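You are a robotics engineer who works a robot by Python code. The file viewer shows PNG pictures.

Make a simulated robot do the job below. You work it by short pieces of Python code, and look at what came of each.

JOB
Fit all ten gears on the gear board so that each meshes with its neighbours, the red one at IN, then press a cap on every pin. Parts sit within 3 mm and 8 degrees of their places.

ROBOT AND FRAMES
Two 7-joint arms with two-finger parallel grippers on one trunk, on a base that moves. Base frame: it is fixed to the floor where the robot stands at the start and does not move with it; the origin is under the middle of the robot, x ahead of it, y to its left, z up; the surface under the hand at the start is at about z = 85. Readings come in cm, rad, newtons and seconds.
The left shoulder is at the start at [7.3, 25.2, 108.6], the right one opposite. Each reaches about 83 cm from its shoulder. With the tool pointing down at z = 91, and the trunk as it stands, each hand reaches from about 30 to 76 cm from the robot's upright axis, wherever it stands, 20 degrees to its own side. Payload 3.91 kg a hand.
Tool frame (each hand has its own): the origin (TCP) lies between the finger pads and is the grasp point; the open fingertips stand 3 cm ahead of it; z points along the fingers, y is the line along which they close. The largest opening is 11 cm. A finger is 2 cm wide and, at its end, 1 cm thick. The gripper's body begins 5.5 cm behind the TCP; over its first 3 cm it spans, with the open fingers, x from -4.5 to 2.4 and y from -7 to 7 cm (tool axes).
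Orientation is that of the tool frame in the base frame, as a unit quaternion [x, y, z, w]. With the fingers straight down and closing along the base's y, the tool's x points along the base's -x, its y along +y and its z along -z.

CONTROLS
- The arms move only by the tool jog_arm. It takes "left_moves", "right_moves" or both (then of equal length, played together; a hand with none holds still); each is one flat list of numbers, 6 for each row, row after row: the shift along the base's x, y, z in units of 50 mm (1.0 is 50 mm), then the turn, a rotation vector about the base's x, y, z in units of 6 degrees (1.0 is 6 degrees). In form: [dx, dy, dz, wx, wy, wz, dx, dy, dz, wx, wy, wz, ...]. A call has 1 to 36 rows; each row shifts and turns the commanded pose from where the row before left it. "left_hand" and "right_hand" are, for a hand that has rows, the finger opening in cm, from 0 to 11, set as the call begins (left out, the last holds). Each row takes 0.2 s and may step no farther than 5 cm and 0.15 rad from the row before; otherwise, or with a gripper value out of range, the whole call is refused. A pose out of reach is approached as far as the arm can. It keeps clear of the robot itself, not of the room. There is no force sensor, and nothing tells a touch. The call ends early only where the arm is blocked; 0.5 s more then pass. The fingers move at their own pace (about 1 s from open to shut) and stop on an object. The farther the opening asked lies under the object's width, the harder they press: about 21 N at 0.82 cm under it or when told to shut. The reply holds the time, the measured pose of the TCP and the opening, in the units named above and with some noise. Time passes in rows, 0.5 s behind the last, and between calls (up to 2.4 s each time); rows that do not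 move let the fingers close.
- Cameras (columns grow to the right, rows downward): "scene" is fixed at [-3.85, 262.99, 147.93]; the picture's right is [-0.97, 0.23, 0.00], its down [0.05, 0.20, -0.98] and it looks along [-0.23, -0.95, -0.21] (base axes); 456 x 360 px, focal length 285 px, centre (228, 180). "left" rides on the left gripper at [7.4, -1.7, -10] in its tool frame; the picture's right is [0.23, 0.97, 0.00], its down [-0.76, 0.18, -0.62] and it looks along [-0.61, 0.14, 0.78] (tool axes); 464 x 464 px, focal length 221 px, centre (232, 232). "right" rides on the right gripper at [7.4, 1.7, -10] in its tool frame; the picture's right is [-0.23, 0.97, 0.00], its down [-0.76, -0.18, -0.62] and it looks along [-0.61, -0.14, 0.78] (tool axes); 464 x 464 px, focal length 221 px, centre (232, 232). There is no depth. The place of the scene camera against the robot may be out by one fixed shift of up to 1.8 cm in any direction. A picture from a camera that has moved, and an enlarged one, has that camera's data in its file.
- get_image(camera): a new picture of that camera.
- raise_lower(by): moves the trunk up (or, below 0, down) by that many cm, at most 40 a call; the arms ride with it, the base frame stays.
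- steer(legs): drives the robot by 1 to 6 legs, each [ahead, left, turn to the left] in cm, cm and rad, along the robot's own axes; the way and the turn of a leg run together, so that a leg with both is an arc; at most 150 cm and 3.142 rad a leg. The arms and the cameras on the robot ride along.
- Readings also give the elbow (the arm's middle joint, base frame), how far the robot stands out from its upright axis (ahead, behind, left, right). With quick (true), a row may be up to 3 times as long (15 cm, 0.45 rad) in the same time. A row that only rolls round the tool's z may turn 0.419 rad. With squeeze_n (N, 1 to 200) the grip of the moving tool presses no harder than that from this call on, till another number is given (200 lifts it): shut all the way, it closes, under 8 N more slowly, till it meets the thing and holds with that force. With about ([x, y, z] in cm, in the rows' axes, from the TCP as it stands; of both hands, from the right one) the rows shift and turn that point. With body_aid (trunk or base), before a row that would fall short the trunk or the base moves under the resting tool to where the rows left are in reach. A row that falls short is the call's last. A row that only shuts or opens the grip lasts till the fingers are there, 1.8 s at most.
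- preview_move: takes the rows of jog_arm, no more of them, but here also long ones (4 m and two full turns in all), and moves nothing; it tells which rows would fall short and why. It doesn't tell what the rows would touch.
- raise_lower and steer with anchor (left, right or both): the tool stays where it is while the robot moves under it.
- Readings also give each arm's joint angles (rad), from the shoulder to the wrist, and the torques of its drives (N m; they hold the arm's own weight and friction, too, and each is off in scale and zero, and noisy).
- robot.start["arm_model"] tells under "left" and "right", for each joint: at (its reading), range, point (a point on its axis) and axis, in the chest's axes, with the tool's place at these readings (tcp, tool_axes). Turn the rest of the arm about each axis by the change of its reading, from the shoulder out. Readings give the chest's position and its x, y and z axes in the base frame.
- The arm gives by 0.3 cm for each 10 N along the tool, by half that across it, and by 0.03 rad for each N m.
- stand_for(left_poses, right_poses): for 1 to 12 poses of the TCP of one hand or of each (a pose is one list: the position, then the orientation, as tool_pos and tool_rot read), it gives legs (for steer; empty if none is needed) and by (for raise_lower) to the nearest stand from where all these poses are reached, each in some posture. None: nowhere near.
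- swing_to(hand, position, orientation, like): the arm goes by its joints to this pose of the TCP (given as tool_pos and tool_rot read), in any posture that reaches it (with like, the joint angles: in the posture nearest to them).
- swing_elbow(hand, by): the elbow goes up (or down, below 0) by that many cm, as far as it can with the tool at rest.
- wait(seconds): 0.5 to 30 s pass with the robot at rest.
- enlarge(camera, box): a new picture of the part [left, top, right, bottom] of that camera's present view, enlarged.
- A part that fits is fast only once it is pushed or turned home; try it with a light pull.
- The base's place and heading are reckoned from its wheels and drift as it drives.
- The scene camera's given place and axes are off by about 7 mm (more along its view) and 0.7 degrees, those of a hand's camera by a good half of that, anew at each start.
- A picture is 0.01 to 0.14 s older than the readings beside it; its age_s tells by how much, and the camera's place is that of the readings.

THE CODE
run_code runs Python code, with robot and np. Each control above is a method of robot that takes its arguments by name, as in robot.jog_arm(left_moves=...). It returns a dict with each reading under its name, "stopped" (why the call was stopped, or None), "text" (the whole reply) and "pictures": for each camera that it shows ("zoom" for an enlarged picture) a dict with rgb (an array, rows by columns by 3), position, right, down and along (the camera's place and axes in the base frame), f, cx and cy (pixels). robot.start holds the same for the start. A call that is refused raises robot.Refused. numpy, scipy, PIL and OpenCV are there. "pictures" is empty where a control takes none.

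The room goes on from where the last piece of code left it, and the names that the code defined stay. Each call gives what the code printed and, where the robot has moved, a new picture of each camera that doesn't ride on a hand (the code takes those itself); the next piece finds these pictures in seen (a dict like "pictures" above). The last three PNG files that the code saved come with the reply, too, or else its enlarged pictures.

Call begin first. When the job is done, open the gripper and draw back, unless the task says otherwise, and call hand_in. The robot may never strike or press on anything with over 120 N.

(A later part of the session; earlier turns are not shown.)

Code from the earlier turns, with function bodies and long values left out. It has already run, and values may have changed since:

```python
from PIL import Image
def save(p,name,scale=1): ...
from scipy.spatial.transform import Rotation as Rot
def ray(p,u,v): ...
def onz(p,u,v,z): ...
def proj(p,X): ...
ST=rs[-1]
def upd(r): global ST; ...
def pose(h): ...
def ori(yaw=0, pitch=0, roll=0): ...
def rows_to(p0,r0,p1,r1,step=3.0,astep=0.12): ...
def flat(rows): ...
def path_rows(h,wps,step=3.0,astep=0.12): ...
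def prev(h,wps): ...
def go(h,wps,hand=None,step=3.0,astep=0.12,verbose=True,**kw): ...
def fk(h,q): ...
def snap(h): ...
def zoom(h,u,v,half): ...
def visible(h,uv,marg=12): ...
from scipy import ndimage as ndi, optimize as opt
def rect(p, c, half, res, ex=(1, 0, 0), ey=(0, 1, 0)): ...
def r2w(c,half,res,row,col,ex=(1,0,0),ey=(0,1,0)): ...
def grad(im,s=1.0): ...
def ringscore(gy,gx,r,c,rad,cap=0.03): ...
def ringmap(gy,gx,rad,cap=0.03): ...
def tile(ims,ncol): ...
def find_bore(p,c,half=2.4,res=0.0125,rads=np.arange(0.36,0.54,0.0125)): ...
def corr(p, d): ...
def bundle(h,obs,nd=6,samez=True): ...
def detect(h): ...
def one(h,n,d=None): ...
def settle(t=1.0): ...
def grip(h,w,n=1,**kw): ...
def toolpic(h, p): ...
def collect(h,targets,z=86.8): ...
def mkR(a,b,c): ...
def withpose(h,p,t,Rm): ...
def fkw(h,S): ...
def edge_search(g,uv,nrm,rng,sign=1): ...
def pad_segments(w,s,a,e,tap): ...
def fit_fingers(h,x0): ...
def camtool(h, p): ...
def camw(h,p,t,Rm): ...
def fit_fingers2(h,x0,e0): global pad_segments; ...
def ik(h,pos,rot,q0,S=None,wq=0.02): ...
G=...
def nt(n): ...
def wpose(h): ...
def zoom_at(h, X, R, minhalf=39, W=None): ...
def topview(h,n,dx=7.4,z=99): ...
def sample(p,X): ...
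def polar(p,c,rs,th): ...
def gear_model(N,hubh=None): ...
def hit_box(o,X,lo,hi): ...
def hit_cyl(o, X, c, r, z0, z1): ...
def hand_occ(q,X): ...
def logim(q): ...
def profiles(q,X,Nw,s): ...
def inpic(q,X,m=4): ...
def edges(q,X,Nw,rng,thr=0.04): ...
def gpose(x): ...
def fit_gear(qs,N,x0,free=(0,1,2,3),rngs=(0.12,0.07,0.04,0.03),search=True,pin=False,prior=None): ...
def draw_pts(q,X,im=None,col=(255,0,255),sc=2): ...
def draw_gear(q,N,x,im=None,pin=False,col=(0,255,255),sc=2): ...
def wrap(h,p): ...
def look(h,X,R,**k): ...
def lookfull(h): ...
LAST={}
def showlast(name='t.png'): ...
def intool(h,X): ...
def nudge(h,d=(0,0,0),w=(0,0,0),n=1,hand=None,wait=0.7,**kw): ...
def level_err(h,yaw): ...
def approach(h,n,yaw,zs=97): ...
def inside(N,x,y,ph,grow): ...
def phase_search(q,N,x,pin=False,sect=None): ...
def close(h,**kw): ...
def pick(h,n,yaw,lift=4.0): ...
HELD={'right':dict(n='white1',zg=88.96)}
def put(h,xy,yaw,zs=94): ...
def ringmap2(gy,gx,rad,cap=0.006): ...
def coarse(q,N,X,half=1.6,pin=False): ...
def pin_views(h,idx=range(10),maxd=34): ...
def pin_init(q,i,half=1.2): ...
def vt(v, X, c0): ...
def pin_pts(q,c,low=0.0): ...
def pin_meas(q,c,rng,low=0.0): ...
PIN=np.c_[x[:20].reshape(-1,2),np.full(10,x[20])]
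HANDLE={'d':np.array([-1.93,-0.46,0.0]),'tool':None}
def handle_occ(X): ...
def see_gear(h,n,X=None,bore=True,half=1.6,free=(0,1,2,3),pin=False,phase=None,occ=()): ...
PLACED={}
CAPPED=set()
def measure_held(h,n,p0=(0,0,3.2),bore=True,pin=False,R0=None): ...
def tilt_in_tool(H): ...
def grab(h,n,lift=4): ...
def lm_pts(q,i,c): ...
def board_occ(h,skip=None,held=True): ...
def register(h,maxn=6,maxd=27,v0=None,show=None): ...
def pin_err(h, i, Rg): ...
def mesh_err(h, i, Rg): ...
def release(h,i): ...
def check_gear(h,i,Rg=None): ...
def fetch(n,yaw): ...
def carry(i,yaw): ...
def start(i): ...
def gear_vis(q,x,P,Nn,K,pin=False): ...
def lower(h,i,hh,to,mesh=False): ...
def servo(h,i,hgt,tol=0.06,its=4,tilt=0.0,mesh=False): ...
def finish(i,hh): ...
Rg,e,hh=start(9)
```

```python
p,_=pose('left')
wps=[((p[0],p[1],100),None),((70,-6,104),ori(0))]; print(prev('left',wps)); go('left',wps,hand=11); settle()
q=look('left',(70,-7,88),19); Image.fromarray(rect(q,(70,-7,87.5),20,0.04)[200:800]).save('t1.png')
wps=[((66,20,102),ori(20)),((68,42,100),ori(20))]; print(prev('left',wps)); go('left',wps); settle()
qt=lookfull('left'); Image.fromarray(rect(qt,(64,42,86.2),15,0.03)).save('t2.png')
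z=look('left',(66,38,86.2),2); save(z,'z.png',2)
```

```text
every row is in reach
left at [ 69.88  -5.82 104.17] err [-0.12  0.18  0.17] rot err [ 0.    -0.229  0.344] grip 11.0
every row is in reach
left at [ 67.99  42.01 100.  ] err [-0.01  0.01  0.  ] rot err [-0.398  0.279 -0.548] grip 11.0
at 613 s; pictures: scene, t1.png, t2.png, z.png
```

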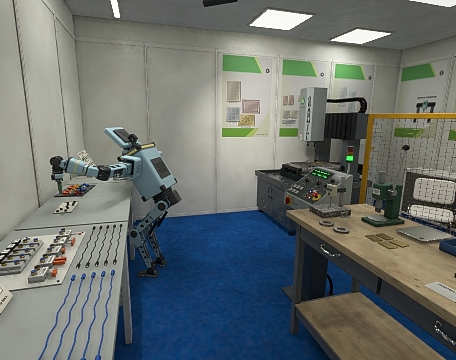

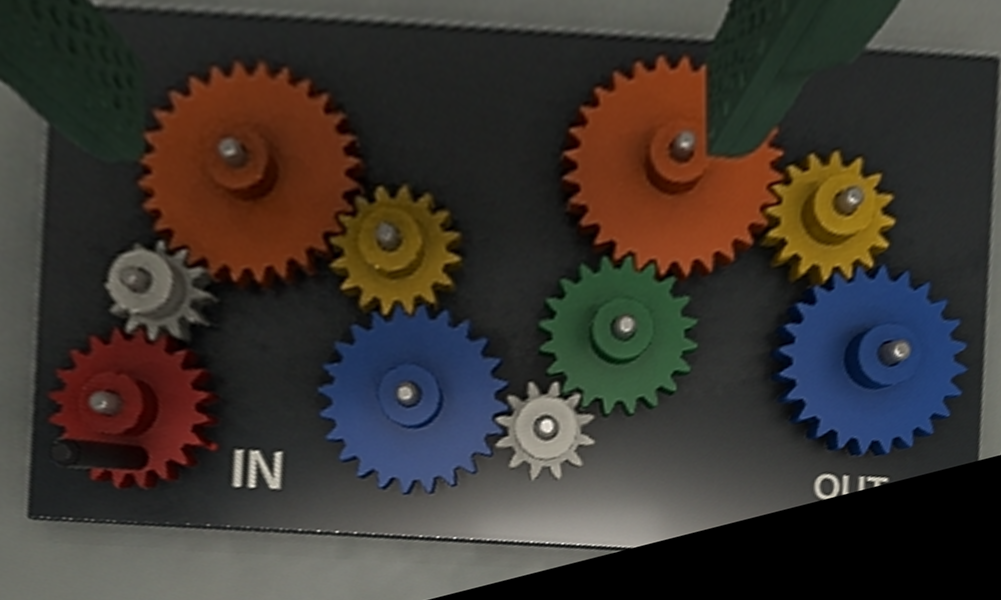

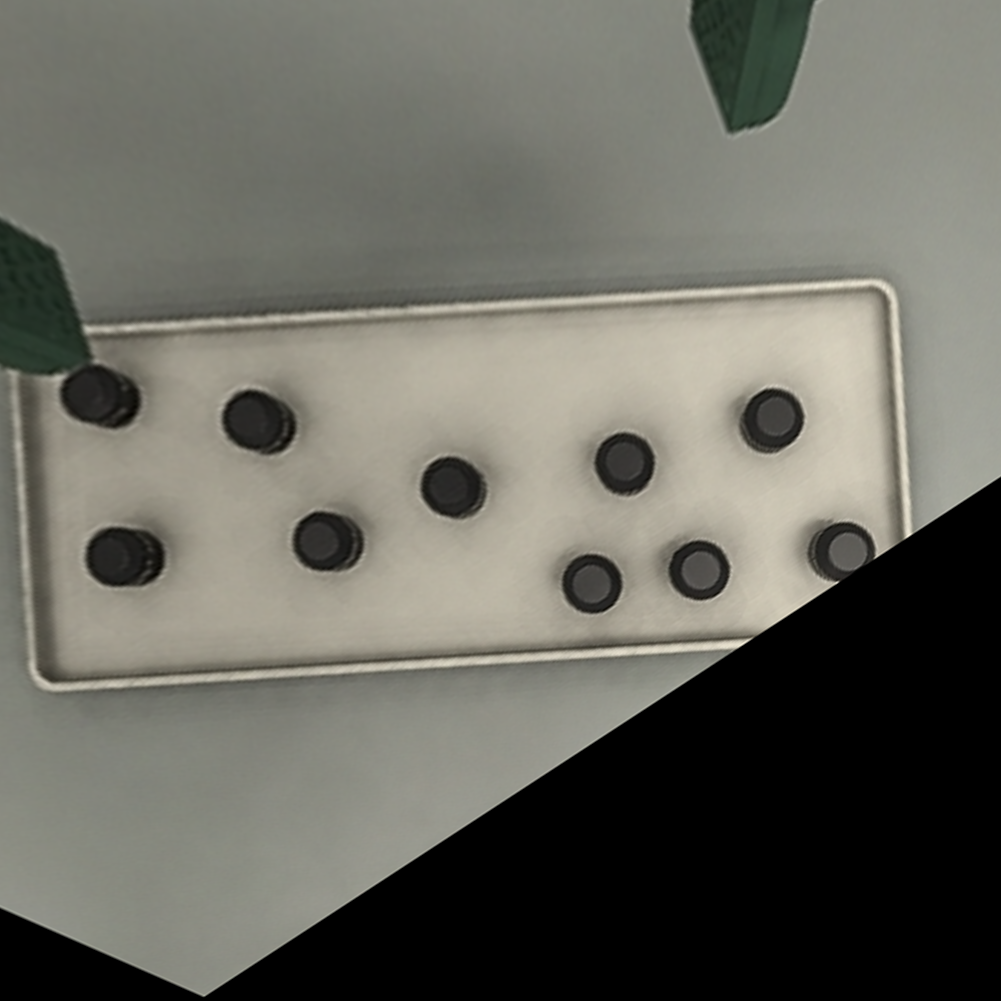

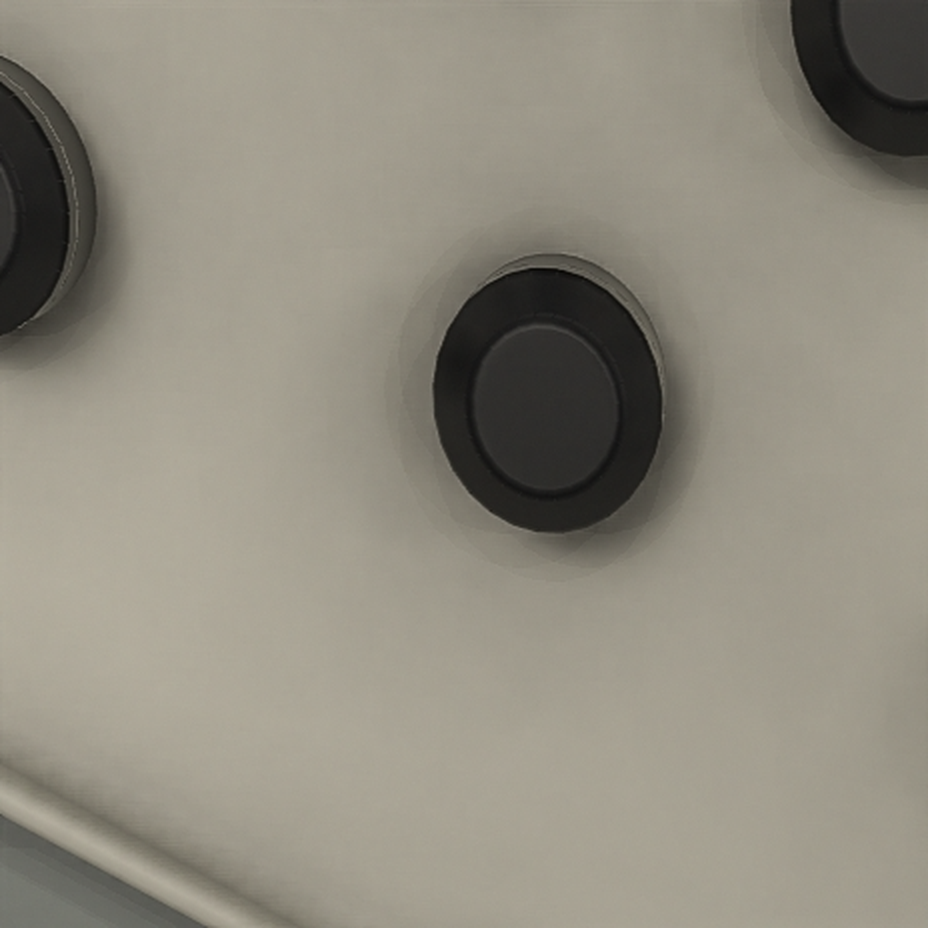

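```python
cp=[(845,551),(773,418),(700,570),(624,463),(592,583),(451,486),(324,541),(254,420),(116,556),(92,395)]
CAP=np.array([r2w((64,42,86.2),15,0.03,r,c) for c,r in cp]); print(CAP)
CV=[]
def capviews(idx=(1,3,5)):
    f=lookfull('left')
    for k in idx:
        X=CAP[k]+np.array([[0,0,0],[0,0,-1.0]])
        if inpic(f,X,12).all() and not hand_occ(f,X).any(): CV.append((k,look('left',CAP[k],1.2)))
capviews()
for P in [((60,36,94),ori(15)),((64,33,94),ori(90)),((58,37,96),ori(15,20)),((66,38,95),ori(150))]:
    t=prev('left',[P])
    if 'every row' not in t: print(P[0],t); continue
    go('left',[P],verbose=False); settle(1.2); capviews()
ims=[]
for k,qq in CV:
    X=CAP[k].copy(); d=X-qq['position']; d[2]=0; d/=np.linalg.norm(d); print(k,qq['position'],np.degrees(np.arctan2(np.linalg.norm((X-qq['position'])[:2]),qq['position'][2]-86)))
    ims.append(np.clip(255*(qq['rgb'][82:382,82:382]/255.)**0.6,0,255).astype(np.uint8))
Image.fromarray(tile(ims,4)).save('t.png')
```

```text
[[62.47 31.65 86.2 ]
 [66.46 33.81 86.2 ]
 [61.9  36.   86.2 ]
 [65.11 38.28 86.2 ]
 [61.51 39.24 86.2 ]
 [64.42 43.47 86.2 ]
 [62.77 47.28 86.2 ]
 [66.4  49.38 86.2 ]
 [62.32 53.52 86.2 ]
 [67.15 54.24 86.2 ]]
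1 [ 61.54   37.927 110.214] 14.839490212590679
3 [ 61.54   37.927 110.214] 8.42693524355018
5 [ 61.54   37.927 110.214] 14.46476730868491
1 [ 53.179  32.447 104.158] 36.324651970676946
3 [ 53.179  32.447 104.158] 36.18045260629151
5 [ 53.179  32.447 104.158] 40.926000095174714
1 [ 65.699  25.529 104.111] 24.66269318742312
3 [ 65.699  25.529 104.111] 35.17585543569431
5 [ 65.699  25.529 104.111] 44.80215244722575
1 [ 48.338  32.476 103.072] 46.78734063055548
3 [ 48.338  32.476 103.072] 46.11323582682815
5 [ 48.338  32.476 103.072] 48.77141300029709
1 [ 73.369  35.96  105.25 ] 20.599856611666603
3 [ 73.369  35.96  105.25 ] 24.0196144628484
5 [ 73.369  35.96  105.25 ] 31.25328297322631
at 629 s; pictures: scene, t.png
```

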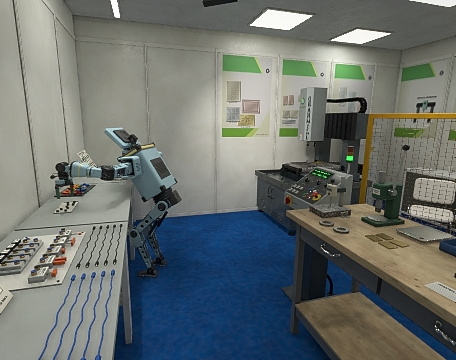

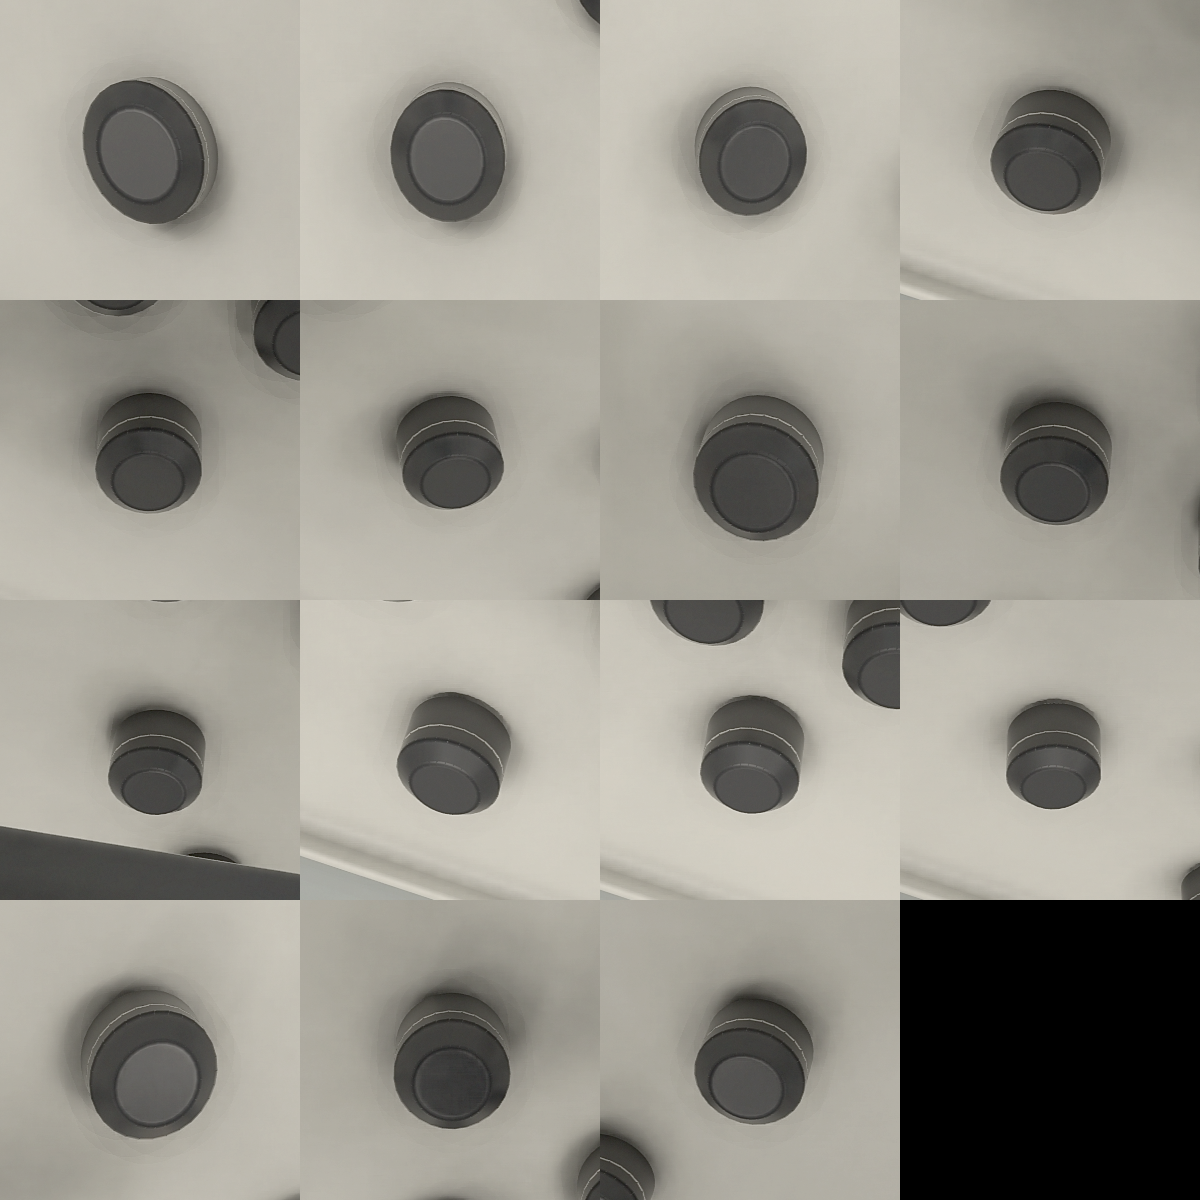

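```python
CS=np.array([0.9,1.0,0.57,1.25]) # R, shoulder height, top r, top height ; origin at the bottom centre
def cap_pts(q,c,S=None):
    R_,hs,rt,ht=CS if S is None else S; o=q['position']-c; d=o[:2]/np.linalg.norm(o[:2]); P=[];Nn=[];T=[];K=[]
    tn=np.linalg.norm(o[:2])/o[2]
    for a in np.linspace(0,2*np.pi,48,endpoint=False):
        e=np.array([np.cos(a),np.sin(a),0]); t=(-e[1],e[0],0); cd=e[:2]@d
        if -cd*tn*(ht-hs)<(R_-rt)*0.85: P.append(e*R_+[0,0,hs]);Nn.append(e);T.append(t);K.append(1)
        if cd*tn>0.12: P.append(e*R_);Nn.append(e);T.append(t);K.append(0)
        P.append(e*rt+[0,0,ht]);Nn.append(e);T.append(t);K.append(2)
    if tn>0.2:
      for s in (-1,1):
        a=np.arctan2(d[1],d[0])+s*np.arccos(min(1,R_/np.linalg.norm(o[:2]))); e=np.array([np.cos(a),np.sin(a),0])
        for z in np.linspace(0.15,hs-0.1,6): P.append(e*R_+[0,0,z]);Nn.append(e);T.append((0,0,1));K.append(3)
    return np.array(P),np.array(Nn),np.array(T,float),np.array(K)
def cap_coarse(q,X,half=0.9):
    res=0.02; c=np.array(X)+[0,0,CS[1]]; H=half+1.2; im=rect(q,c,H,res); gy,gx=grad(im,1.2)
    o=(q['position']-c); sh=o[:2]/o[2]*(CS[3]-CS[1])/res
    M=ringmap2(gy,gx,CS[0]/res)+ndi.shift(ringmap2(gy,gx,CS[2]/res),(-sh[0],-sh[1]),order=1)*0.8
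    k=int(1.2/res); M[:k]=-9;M[-k:]=-9;M[:,:k]=-9;M[:,-k:]=-9
    i=np.unravel_index(M.argmax(),M.shape); return r2w(c,H,res,*i)-[0,0,CS[1]],round(M[i],2)
def cap_meas(q,c,rng,Rm=np.eye(3)):
    P,Nn,T,K=cap_pts(q,c); X=c+P@Rm.T; v=inpic(q,X)&~hand_occ(q,X); P,Nn,T,X,K=P[v],Nn[v],T[v],X[v],K[v]
    s,ok=edges(q,X,Nn,rng,thr=0.03); E=(X+s[:,None]*Nn)[ok]; n=np.cross(E-q['position'],T[ok]); n/=np.linalg.norm(n,axis=1)[:,None]
    return P[ok],E,n,len(P),Nn[ok],K[ok]
cs=[cap_coarse(qq,np.r_[CAP[k][:2],85.25])[0] for k,qq in CV]; cs=np.array(cs); ks=[k for k,_ in CV]
for rng in (0.12,0.1,0.07,0.05,0.04,0.03):
    D=[cap_meas(qq,c,rng) for (k,qq),c in zip(CV,cs)]
    def res(x):
        dS=x[:4]; C=x[4:].reshape(-1,3); r=[]
        for (P,E,n,_,Nn,K),c in zip(D,C):
            Y=c+P+Nn*np.where(K==2,dS[2],dS[0])[:,None]; Y[:,2]+=np.where(K==1,dS[1],0)+np.where(K==2,dS[3],0); r.append(((Y-E)*n).sum(1))
        for k in set(ks): Ck=C[np.array(ks)==k]; r.append(((Ck-Ck.mean(0))*0.1).ravel())
        r.append((C[:,2]-C[:,2].mean())*0.1)
        return np.concatenate(r)
    S=opt.least_squares(res,np.r_[np.zeros(4),cs.ravel()],loss='soft_l1',f_scale=0.01); CS=CS+S.x[:4]; cs=S.x[4:].reshape(-1,3)
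    print(rng,CS,cs[:,2].mean(),np.median(np.abs(S.fun)))
print(cs)
ims=[]
for (k,qq),c in list(zip(CV,cs))[3:12]:
    b=dict(qq,rgb=np.clip(255*(qq['rgb']/255.)**0.6,0,255).astype(np.uint8)); ims.append(draw_pts(b,c+cap_pts(qq,c)[0],sc=2.5)[380:800,370:790])
Image.fromarray(tile(ims,3)).save('t.png')
```

```text
0.12 [0.872 1.065 0.556 1.329] 85.66832912720332 0.005847062702611313
0.1 [0.874 1.078 0.558 1.343] 85.59886382144035 0.00551670389109472
0.07 [0.875 1.084 0.558 1.347] 85.55936418733185 0.005198499606078225
0.05 [0.876 1.087 0.558 1.349] 85.54161645654355 0.005291644763517381
0.04 [0.876 1.09  0.558 1.352] 85.53316506310875 0.005247501994689194
0.03 [0.876 1.091 0.559 1.352] 85.52678964906377 0.005317609677102778
[[66.349 33.89  85.705]
 [65.049 38.259 85.724]
 [64.344 43.364 85.705]
 [66.303 33.793 85.443]
 [64.966 38.183 85.495]
 [64.278 43.34  85.464]
 [66.3   33.876 85.529]
 [64.992 38.278 85.51 ]
 [64.272 43.444 85.477]
 [66.246 33.857 85.441]
 [64.939 38.269 85.441]
 [64.211 43.42  85.448]
 [66.386 33.874 85.521]
 [65.089 38.265 85.528]
 [64.355 43.395 85.47 ]]
at 629 s; pictures: t.png
```

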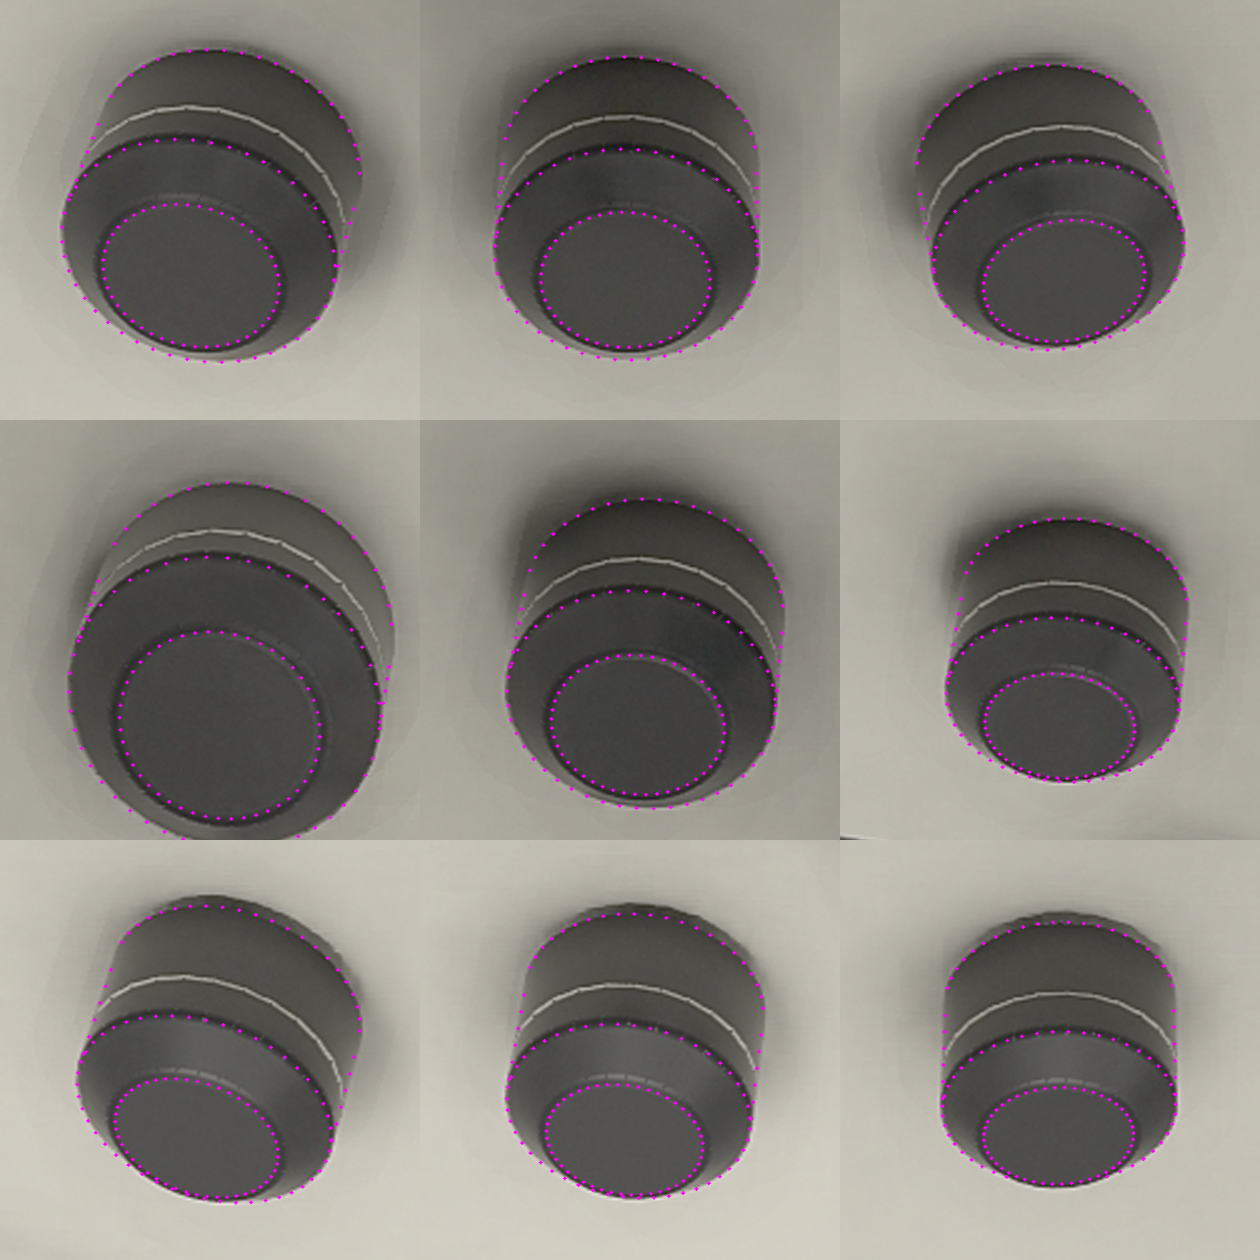

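```python
ZC=85.47
def fit_cap(q,c,zprior=None,zw=0.1,rngs=(0.1,0.06,0.04,0.03)):
    c=np.array(c,float); z0=c[2] if zprior is None else zprior
    for rng in rngs:
        P,E,n,tot,_,_=cap_meas(q,c,rng)
        S=opt.least_squares(lambda c:np.r_[((c+P-E)*n).sum(1),(c[2]-z0)*zw],c,loss='soft_l1',f_scale=0.01 if zw<1 else 0.05); c=S.x
    return c,dict(inl=round((np.abs(S.fun[:-1])<0.02).sum()/tot,2),n=tot)
def see_cap(h,c,half=0.8,zw=0.1,occ=(),coarse_=True):
    c=np.array(c,float); q=look(h,c+[0,0,1.0],1.2+half); q['occ']=list(occ); sc=None
    if coarse_: c,sc=cap_coarse(q,c,half)
    c,inf=fit_cap(q,c,zw=zw); inf['sc']=sc; LAST.update(cq=q,cc=c); return c,inf
def showcap(name='t.png',ret=False):
    q=LAST['cq']; b=dict(q,rgb=np.clip(255*(q['rgb']/255.)**0.65,0,255).astype(np.uint8)); X=LAST['cc']+cap_pts(q,LAST['cc'])[0]
    im=draw_pts(b,X[~hand_occ(q,X)],sc=1 if ret else 2)
    if ret: return im
    Image.fromarray(im).save(name)
CAP[:,2]=ZC; TV=[]; est=[[] for _ in range(10)]
for P in [((62,36,100),ori(20)),((63,47,99),ori(90)),((60,52,97),ori(40))]:
    t=prev('left',[P])
    if 'every row' not in t: print(P[0],t); continue
    go('left',[P],verbose=False); settle(1.2); f=lookfull('left'); TV.append(look('left',(65,54,85.8),6.5))
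    for k in range(10):
        X=CAP[k]+np.array([[a,b,c] for a in (-1,1) for b in (-1,1) for c in (0,1.3)])
        if inpic(f,X,12).all() and not hand_occ(f,X).any():
            c,inf=see_cap('left',CAP[k],half=0.9,zw=3)
            if inf['inl']>0.7: est[k].append(c)
for k in range(10): print(k,np.array(est[k]).round(2).tolist()); CAP[k,:2]=np.mean(est[k],0)[:2]
ims=[]
for zz in (85.6,86.0):
  for q in TV:
    im=rect(q,(66,53.5,zz),4.4,0.02).copy()
    for j in range(20,441,50): im[j,::5]=(255,0,0); im[::5,j]=(255,0,0)
    ims.append(im)
Image.fromarray(tile(ims,len(TV))).save('t.png'); print([q['position'] for q in TV])
```

```text
0 [[62.39, 31.7, 85.47]]
1 [[66.35, 33.82, 85.47]]
2 [[61.85, 36.0, 85.47]]
3 [[65.03, 38.23, 85.47], [64.92, 38.42, 85.47]]
4 [[61.44, 39.19, 85.47], [61.54, 39.35, 85.47]]
5 [[64.3, 43.39, 85.47], [64.39, 43.53, 85.47], [64.22, 43.51, 85.47]]
6 [[62.77, 47.29, 85.47], [62.62, 47.25, 85.47]]
7 [[66.35, 49.37, 85.47], [66.18, 49.31, 85.47]]
8 [[62.29, 53.38, 85.47], [62.18, 53.31, 85.47]]
9 [[67.12, 54.13, 85.47], [66.98, 54.05, 85.47]]
[array([ 55.529,  31.704, 110.135]), array([ 64.72 ,  39.84 , 109.195]), array([ 55.27 ,  45.814, 107.063])]
at 642 s; pictures: scene, t.png
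```

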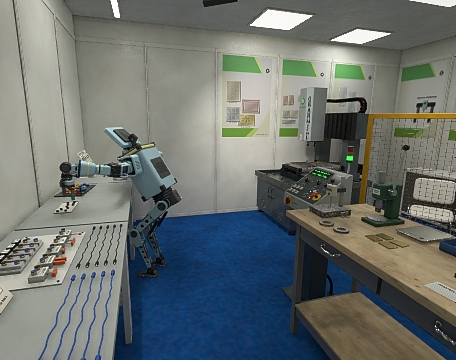

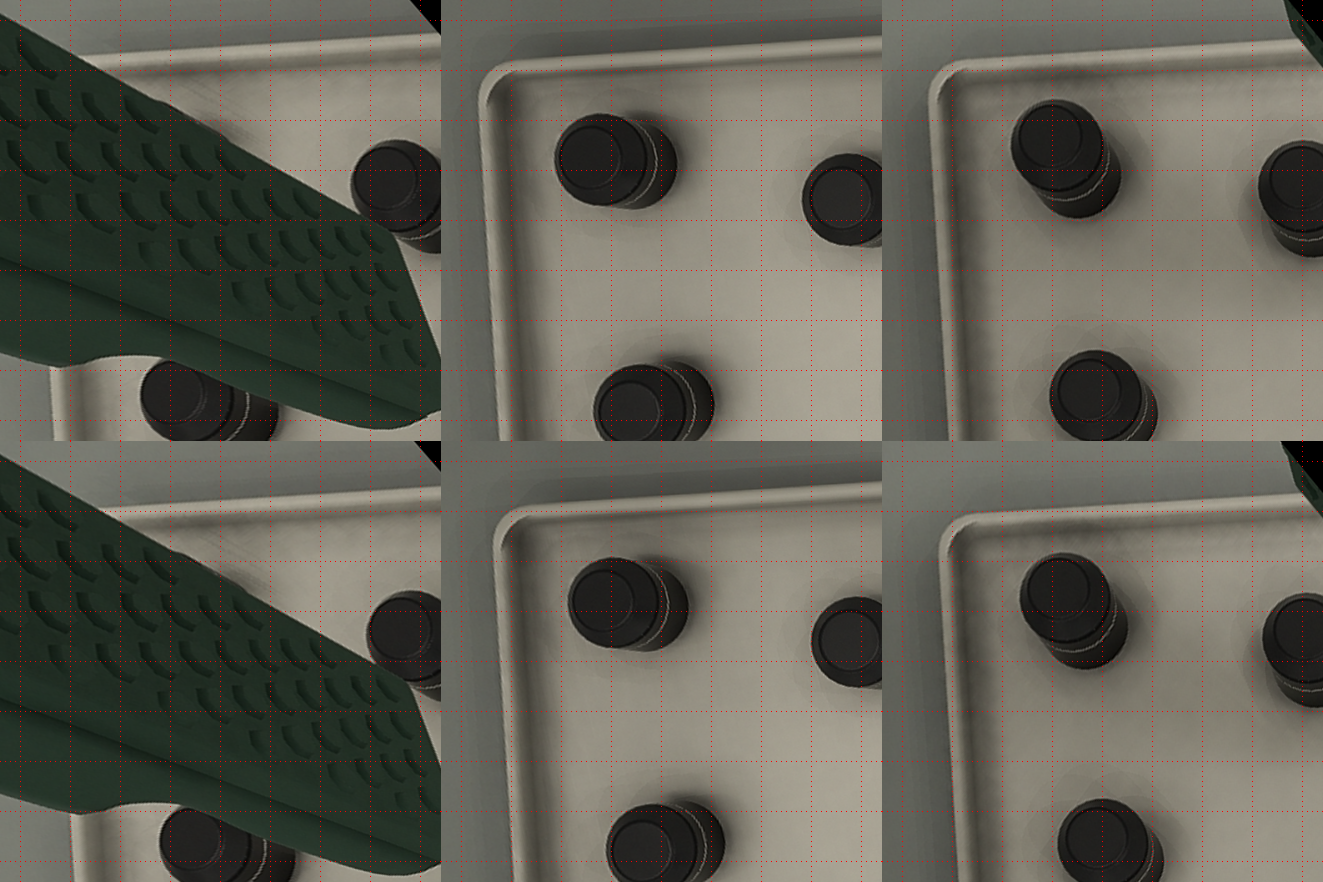

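```python
RIMS=[((69.0,54.0),(70.3,31.0)),((58.6,55.5),(60.2,30.5)),((67,56.45),(59,56.0)),((70,30.45),(60,29.85))]
LEFT=set(range(10))
def clearance(k,yaw,w=2.5):
    a=np.radians(yaw); ex=np.array([np.cos(a),np.sin(a)]); ey=np.array([-ex[1],ex[0]]); best=9
    for j in LEFT-{k}:
        d=CAP[j,:2]-CAP[k,:2]; u,v=abs(d@ex),abs(d@ey); best=min(best,np.hypot(max(0,u-1),max(0,v-(w/2+1),w/2-v))-0.9)
    cn=np.array([CAP[k,:2]+s*ex+t*ey*(w/2+1) for s in (-1,1) for t in (-1,1)])
    for A,B in RIMS:
        A,B=np.array(A),np.array(B); n=np.array([-(B-A)[1],(B-A)[0]]); n/=np.linalg.norm(n)
        if (np.array([64.5,43])-A)@n<0: n=-n
        best=min(best,((cn-A)@n).min())
    return best
for k in range(10):
    ys=np.arange(20,200,5); c=np.array([clearance(k,y) for y in ys]); print(k,CAP[k,:2],ys[c.argmax()],c.max().round(2))
def cap_approach(k,yaw,w=2.6,tip=0.15):
    h='left'; X=CAP[k].copy(); p,_=pose(h); wps=[]
    if p[2]<97: wps.append(((p[0],p[1],97.5),None))
    wps+=[((X[0],X[1],97.5),ori(yaw)),((X[0],X[1],ZC+5.1),ori(yaw))]
    t=prev(h,wps+[((X[0],X[1],ZC+3.1),None)])
    if 'every row' not in t: raise Exception(t)
    go(h,wps,hand=w,verbose=False); settle(0.8)
    for it in range(3):
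        c,inf=see_cap(h,X,zw=0.15); e=c-wpose(h)[0]; print(' hover',c,inf,e)
        if inf['inl']<0.55: raise Exception('cap not seen')
        X[:2]=c[:2]
        if np.abs(e[:2]).max()<0.12: break
        nudge(h,(e[0],e[1],0),level_err(h,yaw)*0.7)
    nudge(h,(e[0]*0.6,e[1]*0.6,e[2]+3+tip+0.25),n=5)
    for it in range(3):
        c,inf=see_cap(h,X,half=0.4,zw=0.15); e=c+[0,0,3+tip]-wpose(h)[0]; print(' low',c,inf,e)
        if inf['inl']<0.55: raise Exception('cap not seen')
        X[:2]=c[:2]
        if np.abs(e[:2]).max()<0.1 and abs(e[2])<0.1: break
        if it<2: nudge(h,e*(1 if np.linalg.norm(e)>0.2 else 0.6))
    CAP[k,:2]=X[:2]; return c
c=cap_approach(5,45); showcap()
```

```text
0 [62.394 31.699] 95 -0.01
1 [66.348 33.821] 55 1.4
2 [61.849 35.997] 185 0.14
3 [64.979 38.326] 185 1.42
4 [61.493 39.271] 185 0.14
5 [64.304 43.474] 100 2.03
6 [62.694 47.269] 75 1.11
7 [66.266 49.34 ] 180 1.6
8 [62.232 53.343] 95 1.21
9 [67.046 54.087] 185 0.08
 hover [64.338 43.307 85.525] {'inl': np.float64(0.98), 'n': 128, 'sc': np.float64(1.53)} [ 0.028  0.007 -5.165]
 low [64.312 43.403 85.552] {'inl': np.float64(0.95), 'n': 129, 'sc': np.float64(1.46)} [ 0.022 -0.127 -0.298]
 low [64.386 43.475 85.499] {'inl': np.float64(0.93), 'n': 129, 'sc': np.float64(1.45)} [ 0.046 -0.035 -0.001]
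at 648 s; pictures: scene, t.png
```

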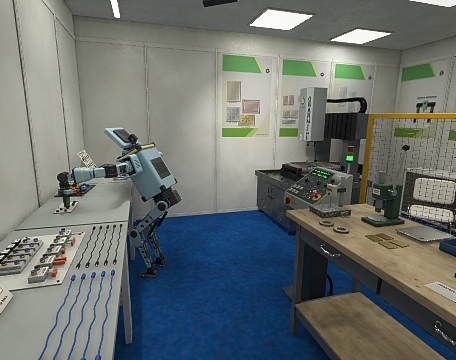

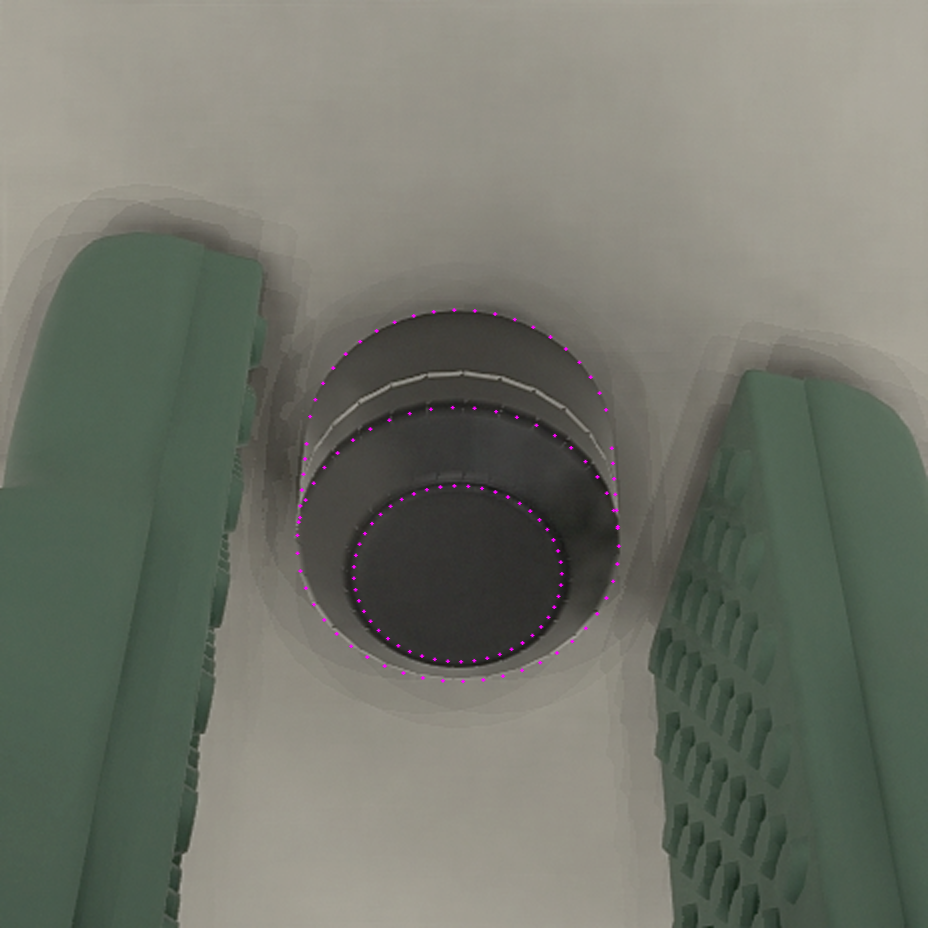

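```python
def cap_inhand(p0,zw=3):
    t,Rm=wpose('left'); c,inf=see_cap('left',t+Rm@np.array(p0),half=0.4,zw=zw,coarse_=False); return intool('left',c),inf
def cap_grab(k,c):
    h='left'; p0=intool(h,c); w=close(h)
    if not 1.5<w<1.9: raise Exception('grip %s'%w)
    p0[1]=0; nudge(h,(0,0,3),n=3); LEFT.discard(k)
    p1,inf=cap_inhand(p0); p2,inf2=cap_inhand(p0,zw=0.02); print(' held w',w,'before',p0,'after',p1,inf,'free z',p2)
    if inf['inl']<0.5: raise Exception('cap not seen in hand')
    HELD[h]=dict(n='cap',p=p1,R=np.diag([-1.,1,-1]))
def board_occ(h,skip=None,held=True):
    oc=[]
    for j in range(10):
        if j==skip: continue
        oc.append((PIN[j],0.55,86.55,89.6)); oc.append((PIN[j],1.35,87.55,88.8))
        if j in CAPPED: oc.append((PIN[j],1.05,88.75,90.4))
    oc.append((PIN[0]+HANDLE['d'],0.85,87.55,92.1))
    if held and h in HELD:
        t,Rm=wpose(h); c=t+Rm@HELD[h]['p']; oc.append((c,1.05,c[2]-0.25,c[2]+1.45))
    return oc
def lm_pts(q,i,c):
    o=q['position']-c; P=[];Nn=[];T=[]
    if i not in CAPPED:
        a,b,cc,_=pin_pts(q,c,low=2.3); P,Nn,T=list(a),list(b),list(cc)
    for r,z,near in ((1.15,2.2,False),(1.2,1.0,True)):
        for a in np.linspace(0,2*np.pi,48,endpoint=False):
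            e=np.array([np.cos(a),np.sin(a),0]); p=e*r+[0,0,z]
            if near and (o-p)@e<0.15*np.linalg.norm(o): continue
            if not near and hit_cyl(o,p[None],(0,0),1.0 if i in CAPPED else 0.48,2.21,3.75 if i in CAPPED else 3.05)[0]: continue
            P.append(p);Nn.append(e);T.append((-e[1],e[0],0))
    if 'ph' in PLACED[i] and PLACED[i].get('teeth',True):
        gp,gn,gk=gear_model(nt(PLACED[i]['n'])); m=(gk==0); m&=np.arange(len(gk))%3==0; Rz=Rot.from_rotvec([0,0,PLACED[i]['ph']]); gp=Rz.apply(gp[m])+[0,0,1.0]; gn=Rz.apply(gn[m])
        m=~hit_cyl(o,gp,(0,0),1.3,1.02,3.8); P+=list(gp[m]); Nn+=list(gn[m]); T+=list(np.cross([0,0,1],gn[m]))
    return np.array(P),np.array(Nn),np.array(T,float)
for i in PLACED: PLACED[i]['teeth']=False
def cap_err(i,Rg):
    t,Rm=wpose('left'); c=t+Rm@HELD['left']['p']; base=vt(Rg['v'],PIN[i],Rg['c0']); up=Rot.from_rotvec(Rg['v'][3:]).apply([0,0,1]); hh=(c-base)@up
    return base+up*hh-c,hh,np.degrees(np.cross(-Rm[:,2],up))
def cap_carry(i,yaw):
    p,_=pose('left'); wps=[((p[0],p[1],97.5),None),((*PIN[i][:2],97.5),ori(yaw)),((*PIN[i][:2],93.8),ori(yaw))]
    t=prev('left',wps+[((*PIN[i][:2],91),ori(yaw))])
    if 'every row' not in t: raise Exception(t)
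    go('left',wps,verbose=False); settle()
def cap_servo(i,hgt=3.55,tol=0.05,its=5,tilt=0.6):
    for it in range(its+1):
        Rg=register('left',show='reg.png' if SHOW else None); e,hh,tl=cap_err(i,Rg); e[2]+=hgt-hh
        print(' servo h=%.2f'%hh,'err',e,'tilt',tl[:2],Rg['used'],Rg['inl'],Rg['sd'])
        if Rg['inl']<0.6: raise Exception('poor registration')
        if (np.linalg.norm(e[:2])<tol and abs(e[2])<0.2) or it==its: break
        d=e.copy()
        if np.linalg.norm(e)<0.2: d=e*[0.55,0.55,0]
        nudge('left',d,np.array([tl[0],tl[1],0])*tilt,n=2,about=[0,0,-3.0]); tilt=0
    return Rg,e,hh
SHOW=True
cap_grab(5,c); showcap('t1.png')
cap_carry(3,0); Rg,e,hh=cap_servo(3)
print(cap_inhand(HELD['left']['p']),cap_inhand(HELD['left']['p'],zw=0.02)); showcap('t2.png')
```

```text
held w 1.73 before [0.009 0.    3.151] after [ 0.003 -0.026  3.152] {'inl': np.float64(0.98), 'n': 104, 'sc': None} free z [-0.012 -0.022  3.176]
 servo h=4.29 err [-0.    -0.062 -0.738] tilt [ 0.256 -0.175] [3, 4, 2, 5, 6, 1] 0.88 [0.003 0.003 0.006]
 servo h=3.57 err [ 0.014  0.037 -0.024] tilt [ 0.258 -0.133] [3, 4, 2, 5, 6, 1] 0.88 [0.003 0.003 0.006]
(array([-0.006, -0.023,  3.152]), {'inl': np.float64(0.97), 'n': 104, 'sc': None}) (array([ 0.002, -0.026,  3.139]), {'inl': np.float64(0.96), 'n': 104, 'sc': None})
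at 658 s; pictures: scene, t1.png, reg.png, t2.png
```

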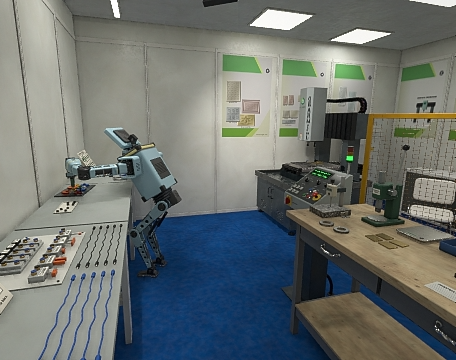

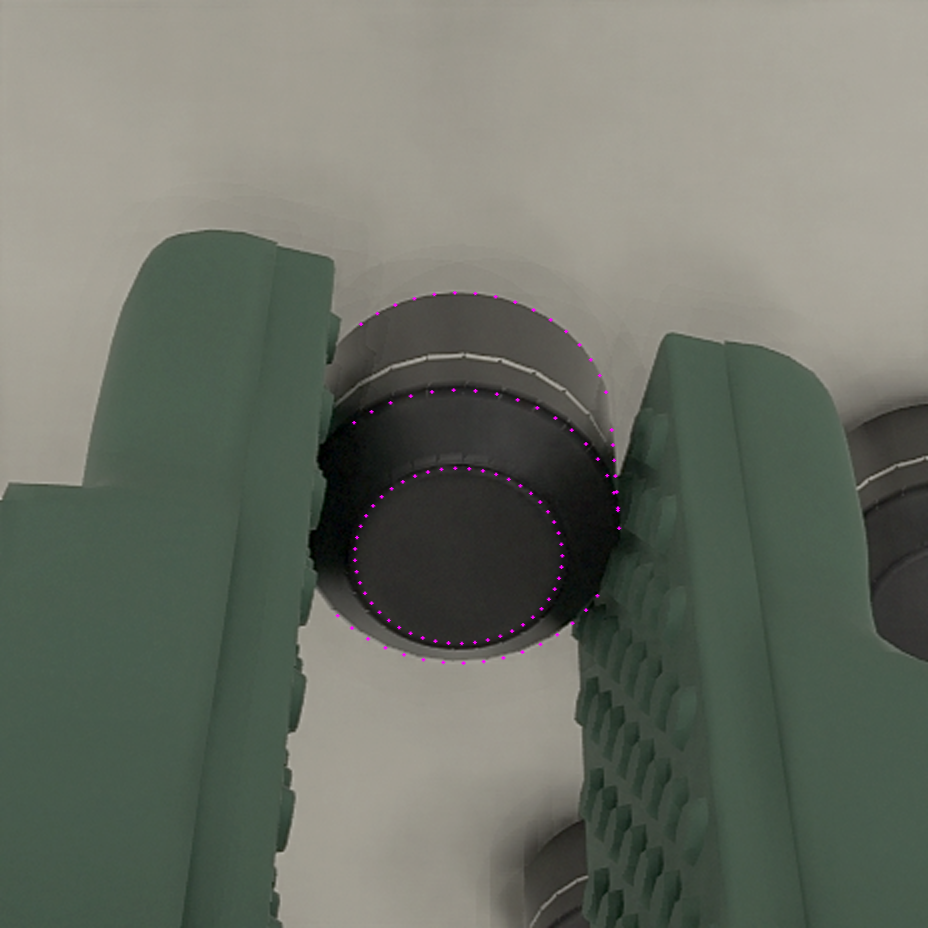

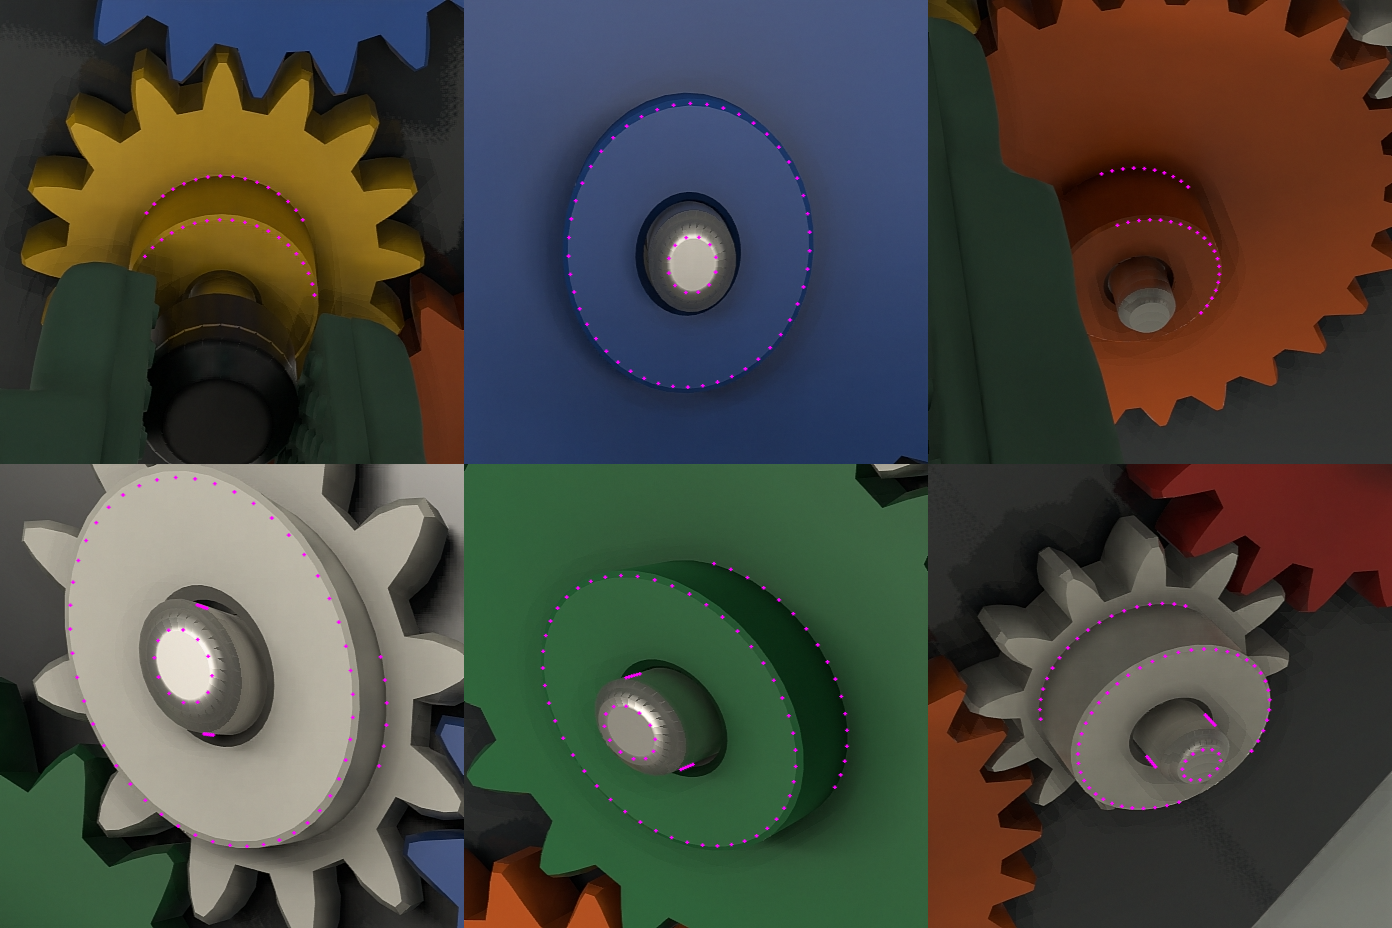

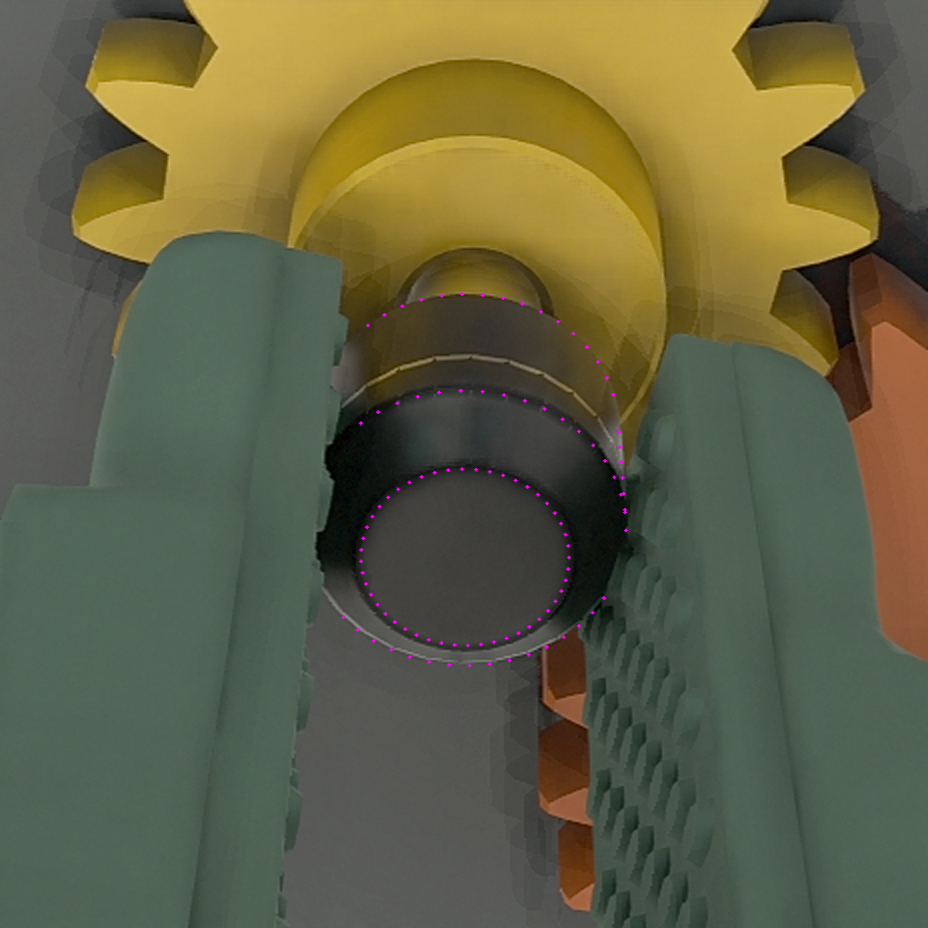

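```python
def force(tq0):
    q=ST['left_joint angles']; t,Rm,pts,axs=fk('left',q); C=mkR(*ST['chest axes']); J=np.array([C@np.cross(a,(t-p)/100) for p,a in zip(pts,axs)])
    dt=np.array(ST['left_joint torques'])-tq0; return -np.linalg.lstsq(J[:6],dt[:6],rcond=None)[0], -(J[:4,2]@dt[:4])/(J[:4,2]@J[:4,2])
SHOW=False; cmd=hh; tq0=None; p0=HELD['left']['p'].copy()
for s in range(11):
    nudge('left',(0,0,-0.2),wait=0.6); cmd-=0.2
    if tq0 is None: tq0=np.array(ST['left_joint torques'])
    Rg=register('left'); e,hh,tl=cap_err(3,Rg); pp,inf=cap_inhand(p0,zw=0.02); F,Fz=force(tq0)
    print('cmd %.2f h %.2f'%(cmd,hh),'err',e[:2],'slip',pp-p0,inf['inl'],'F',F.round(1),round(Fz,1),'z',pose('left')[0][2],'w',ST['left_grip_width'])
    if hh-cmd>0.8 or Fz>28 or hh<2.15: break
showcap()
```

```text
cmd 3.37 h 3.37 err [0.017 0.031] slip [ 0.004  0.001 -0.022] 0.95 F [-0. -0. -0.] -0.0 z 92.99 w 1.73
cmd 3.17 h 3.17 err [0.02  0.027] slip [ 0.002  0.001 -0.017] 0.96 F [-0.1 -0.1  0.1] 0.1 z 92.85 w 1.73
cmd 2.97 h 2.98 err [0.036 0.023] slip [-0.009  0.001 -0.002] 0.96 F [-0.5 -0.2  0.6] 0.5 z 92.59 w 1.73
cmd 2.77 h 2.78 err [0.073 0.019] slip [-0.019  0.001  0.014] 0.98 F [-1.5 -0.1  0.6] 0.2 z 92.48 w 1.73
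cmd 2.57 h 2.58 err [0.084 0.014] slip [ 0.003  0.    -0.018] 0.92 F [-0.4 -0.1  0.9] 0.8 z 92.3 w 1.73
cmd 2.37 h 2.43 err [0.087 0.018] slip [ 0.002  0.    -0.023] 0.96 F [ 0.1 -0.3  2.3] 2.4 z 92.02 w 1.73
cmd 2.17 h 2.40 err [0.072 0.03 ] slip [ 0.005 -0.    -0.026] 0.95 F [-2.1  1.4  7.6] 6.8 z 91.99 w 1.73
cmd 1.97 h 2.40 err [0.086 0.041] slip [ 0.001  0.003 -0.015] 0.97 F [-0.3  0.4 10.5] 10.4 z 91.99 w 1.73
cmd 1.77 h 2.40 err [0.092 0.045] slip [ 0.001 -0.003 -0.019] 0.96 F [ 0.4  0.5 15.1] 15.1 z 91.99 w 1.73
cmd 1.57 h 2.30 err [0.087 0.044] slip [ 0.178 -0.044 -0.357] 0.94 F [ 0.2  1.1 17.6] 17.5 z 91.96 w 1.69
cmd 1.37 h 2.15 err [0.081 0.043] slip [-0.121  0.039  0.073] 0.8 F [ 0.   1.3 18.3] 18.1 z 91.77 w 1.72
at 669 s; pictures: scene, t.png
```

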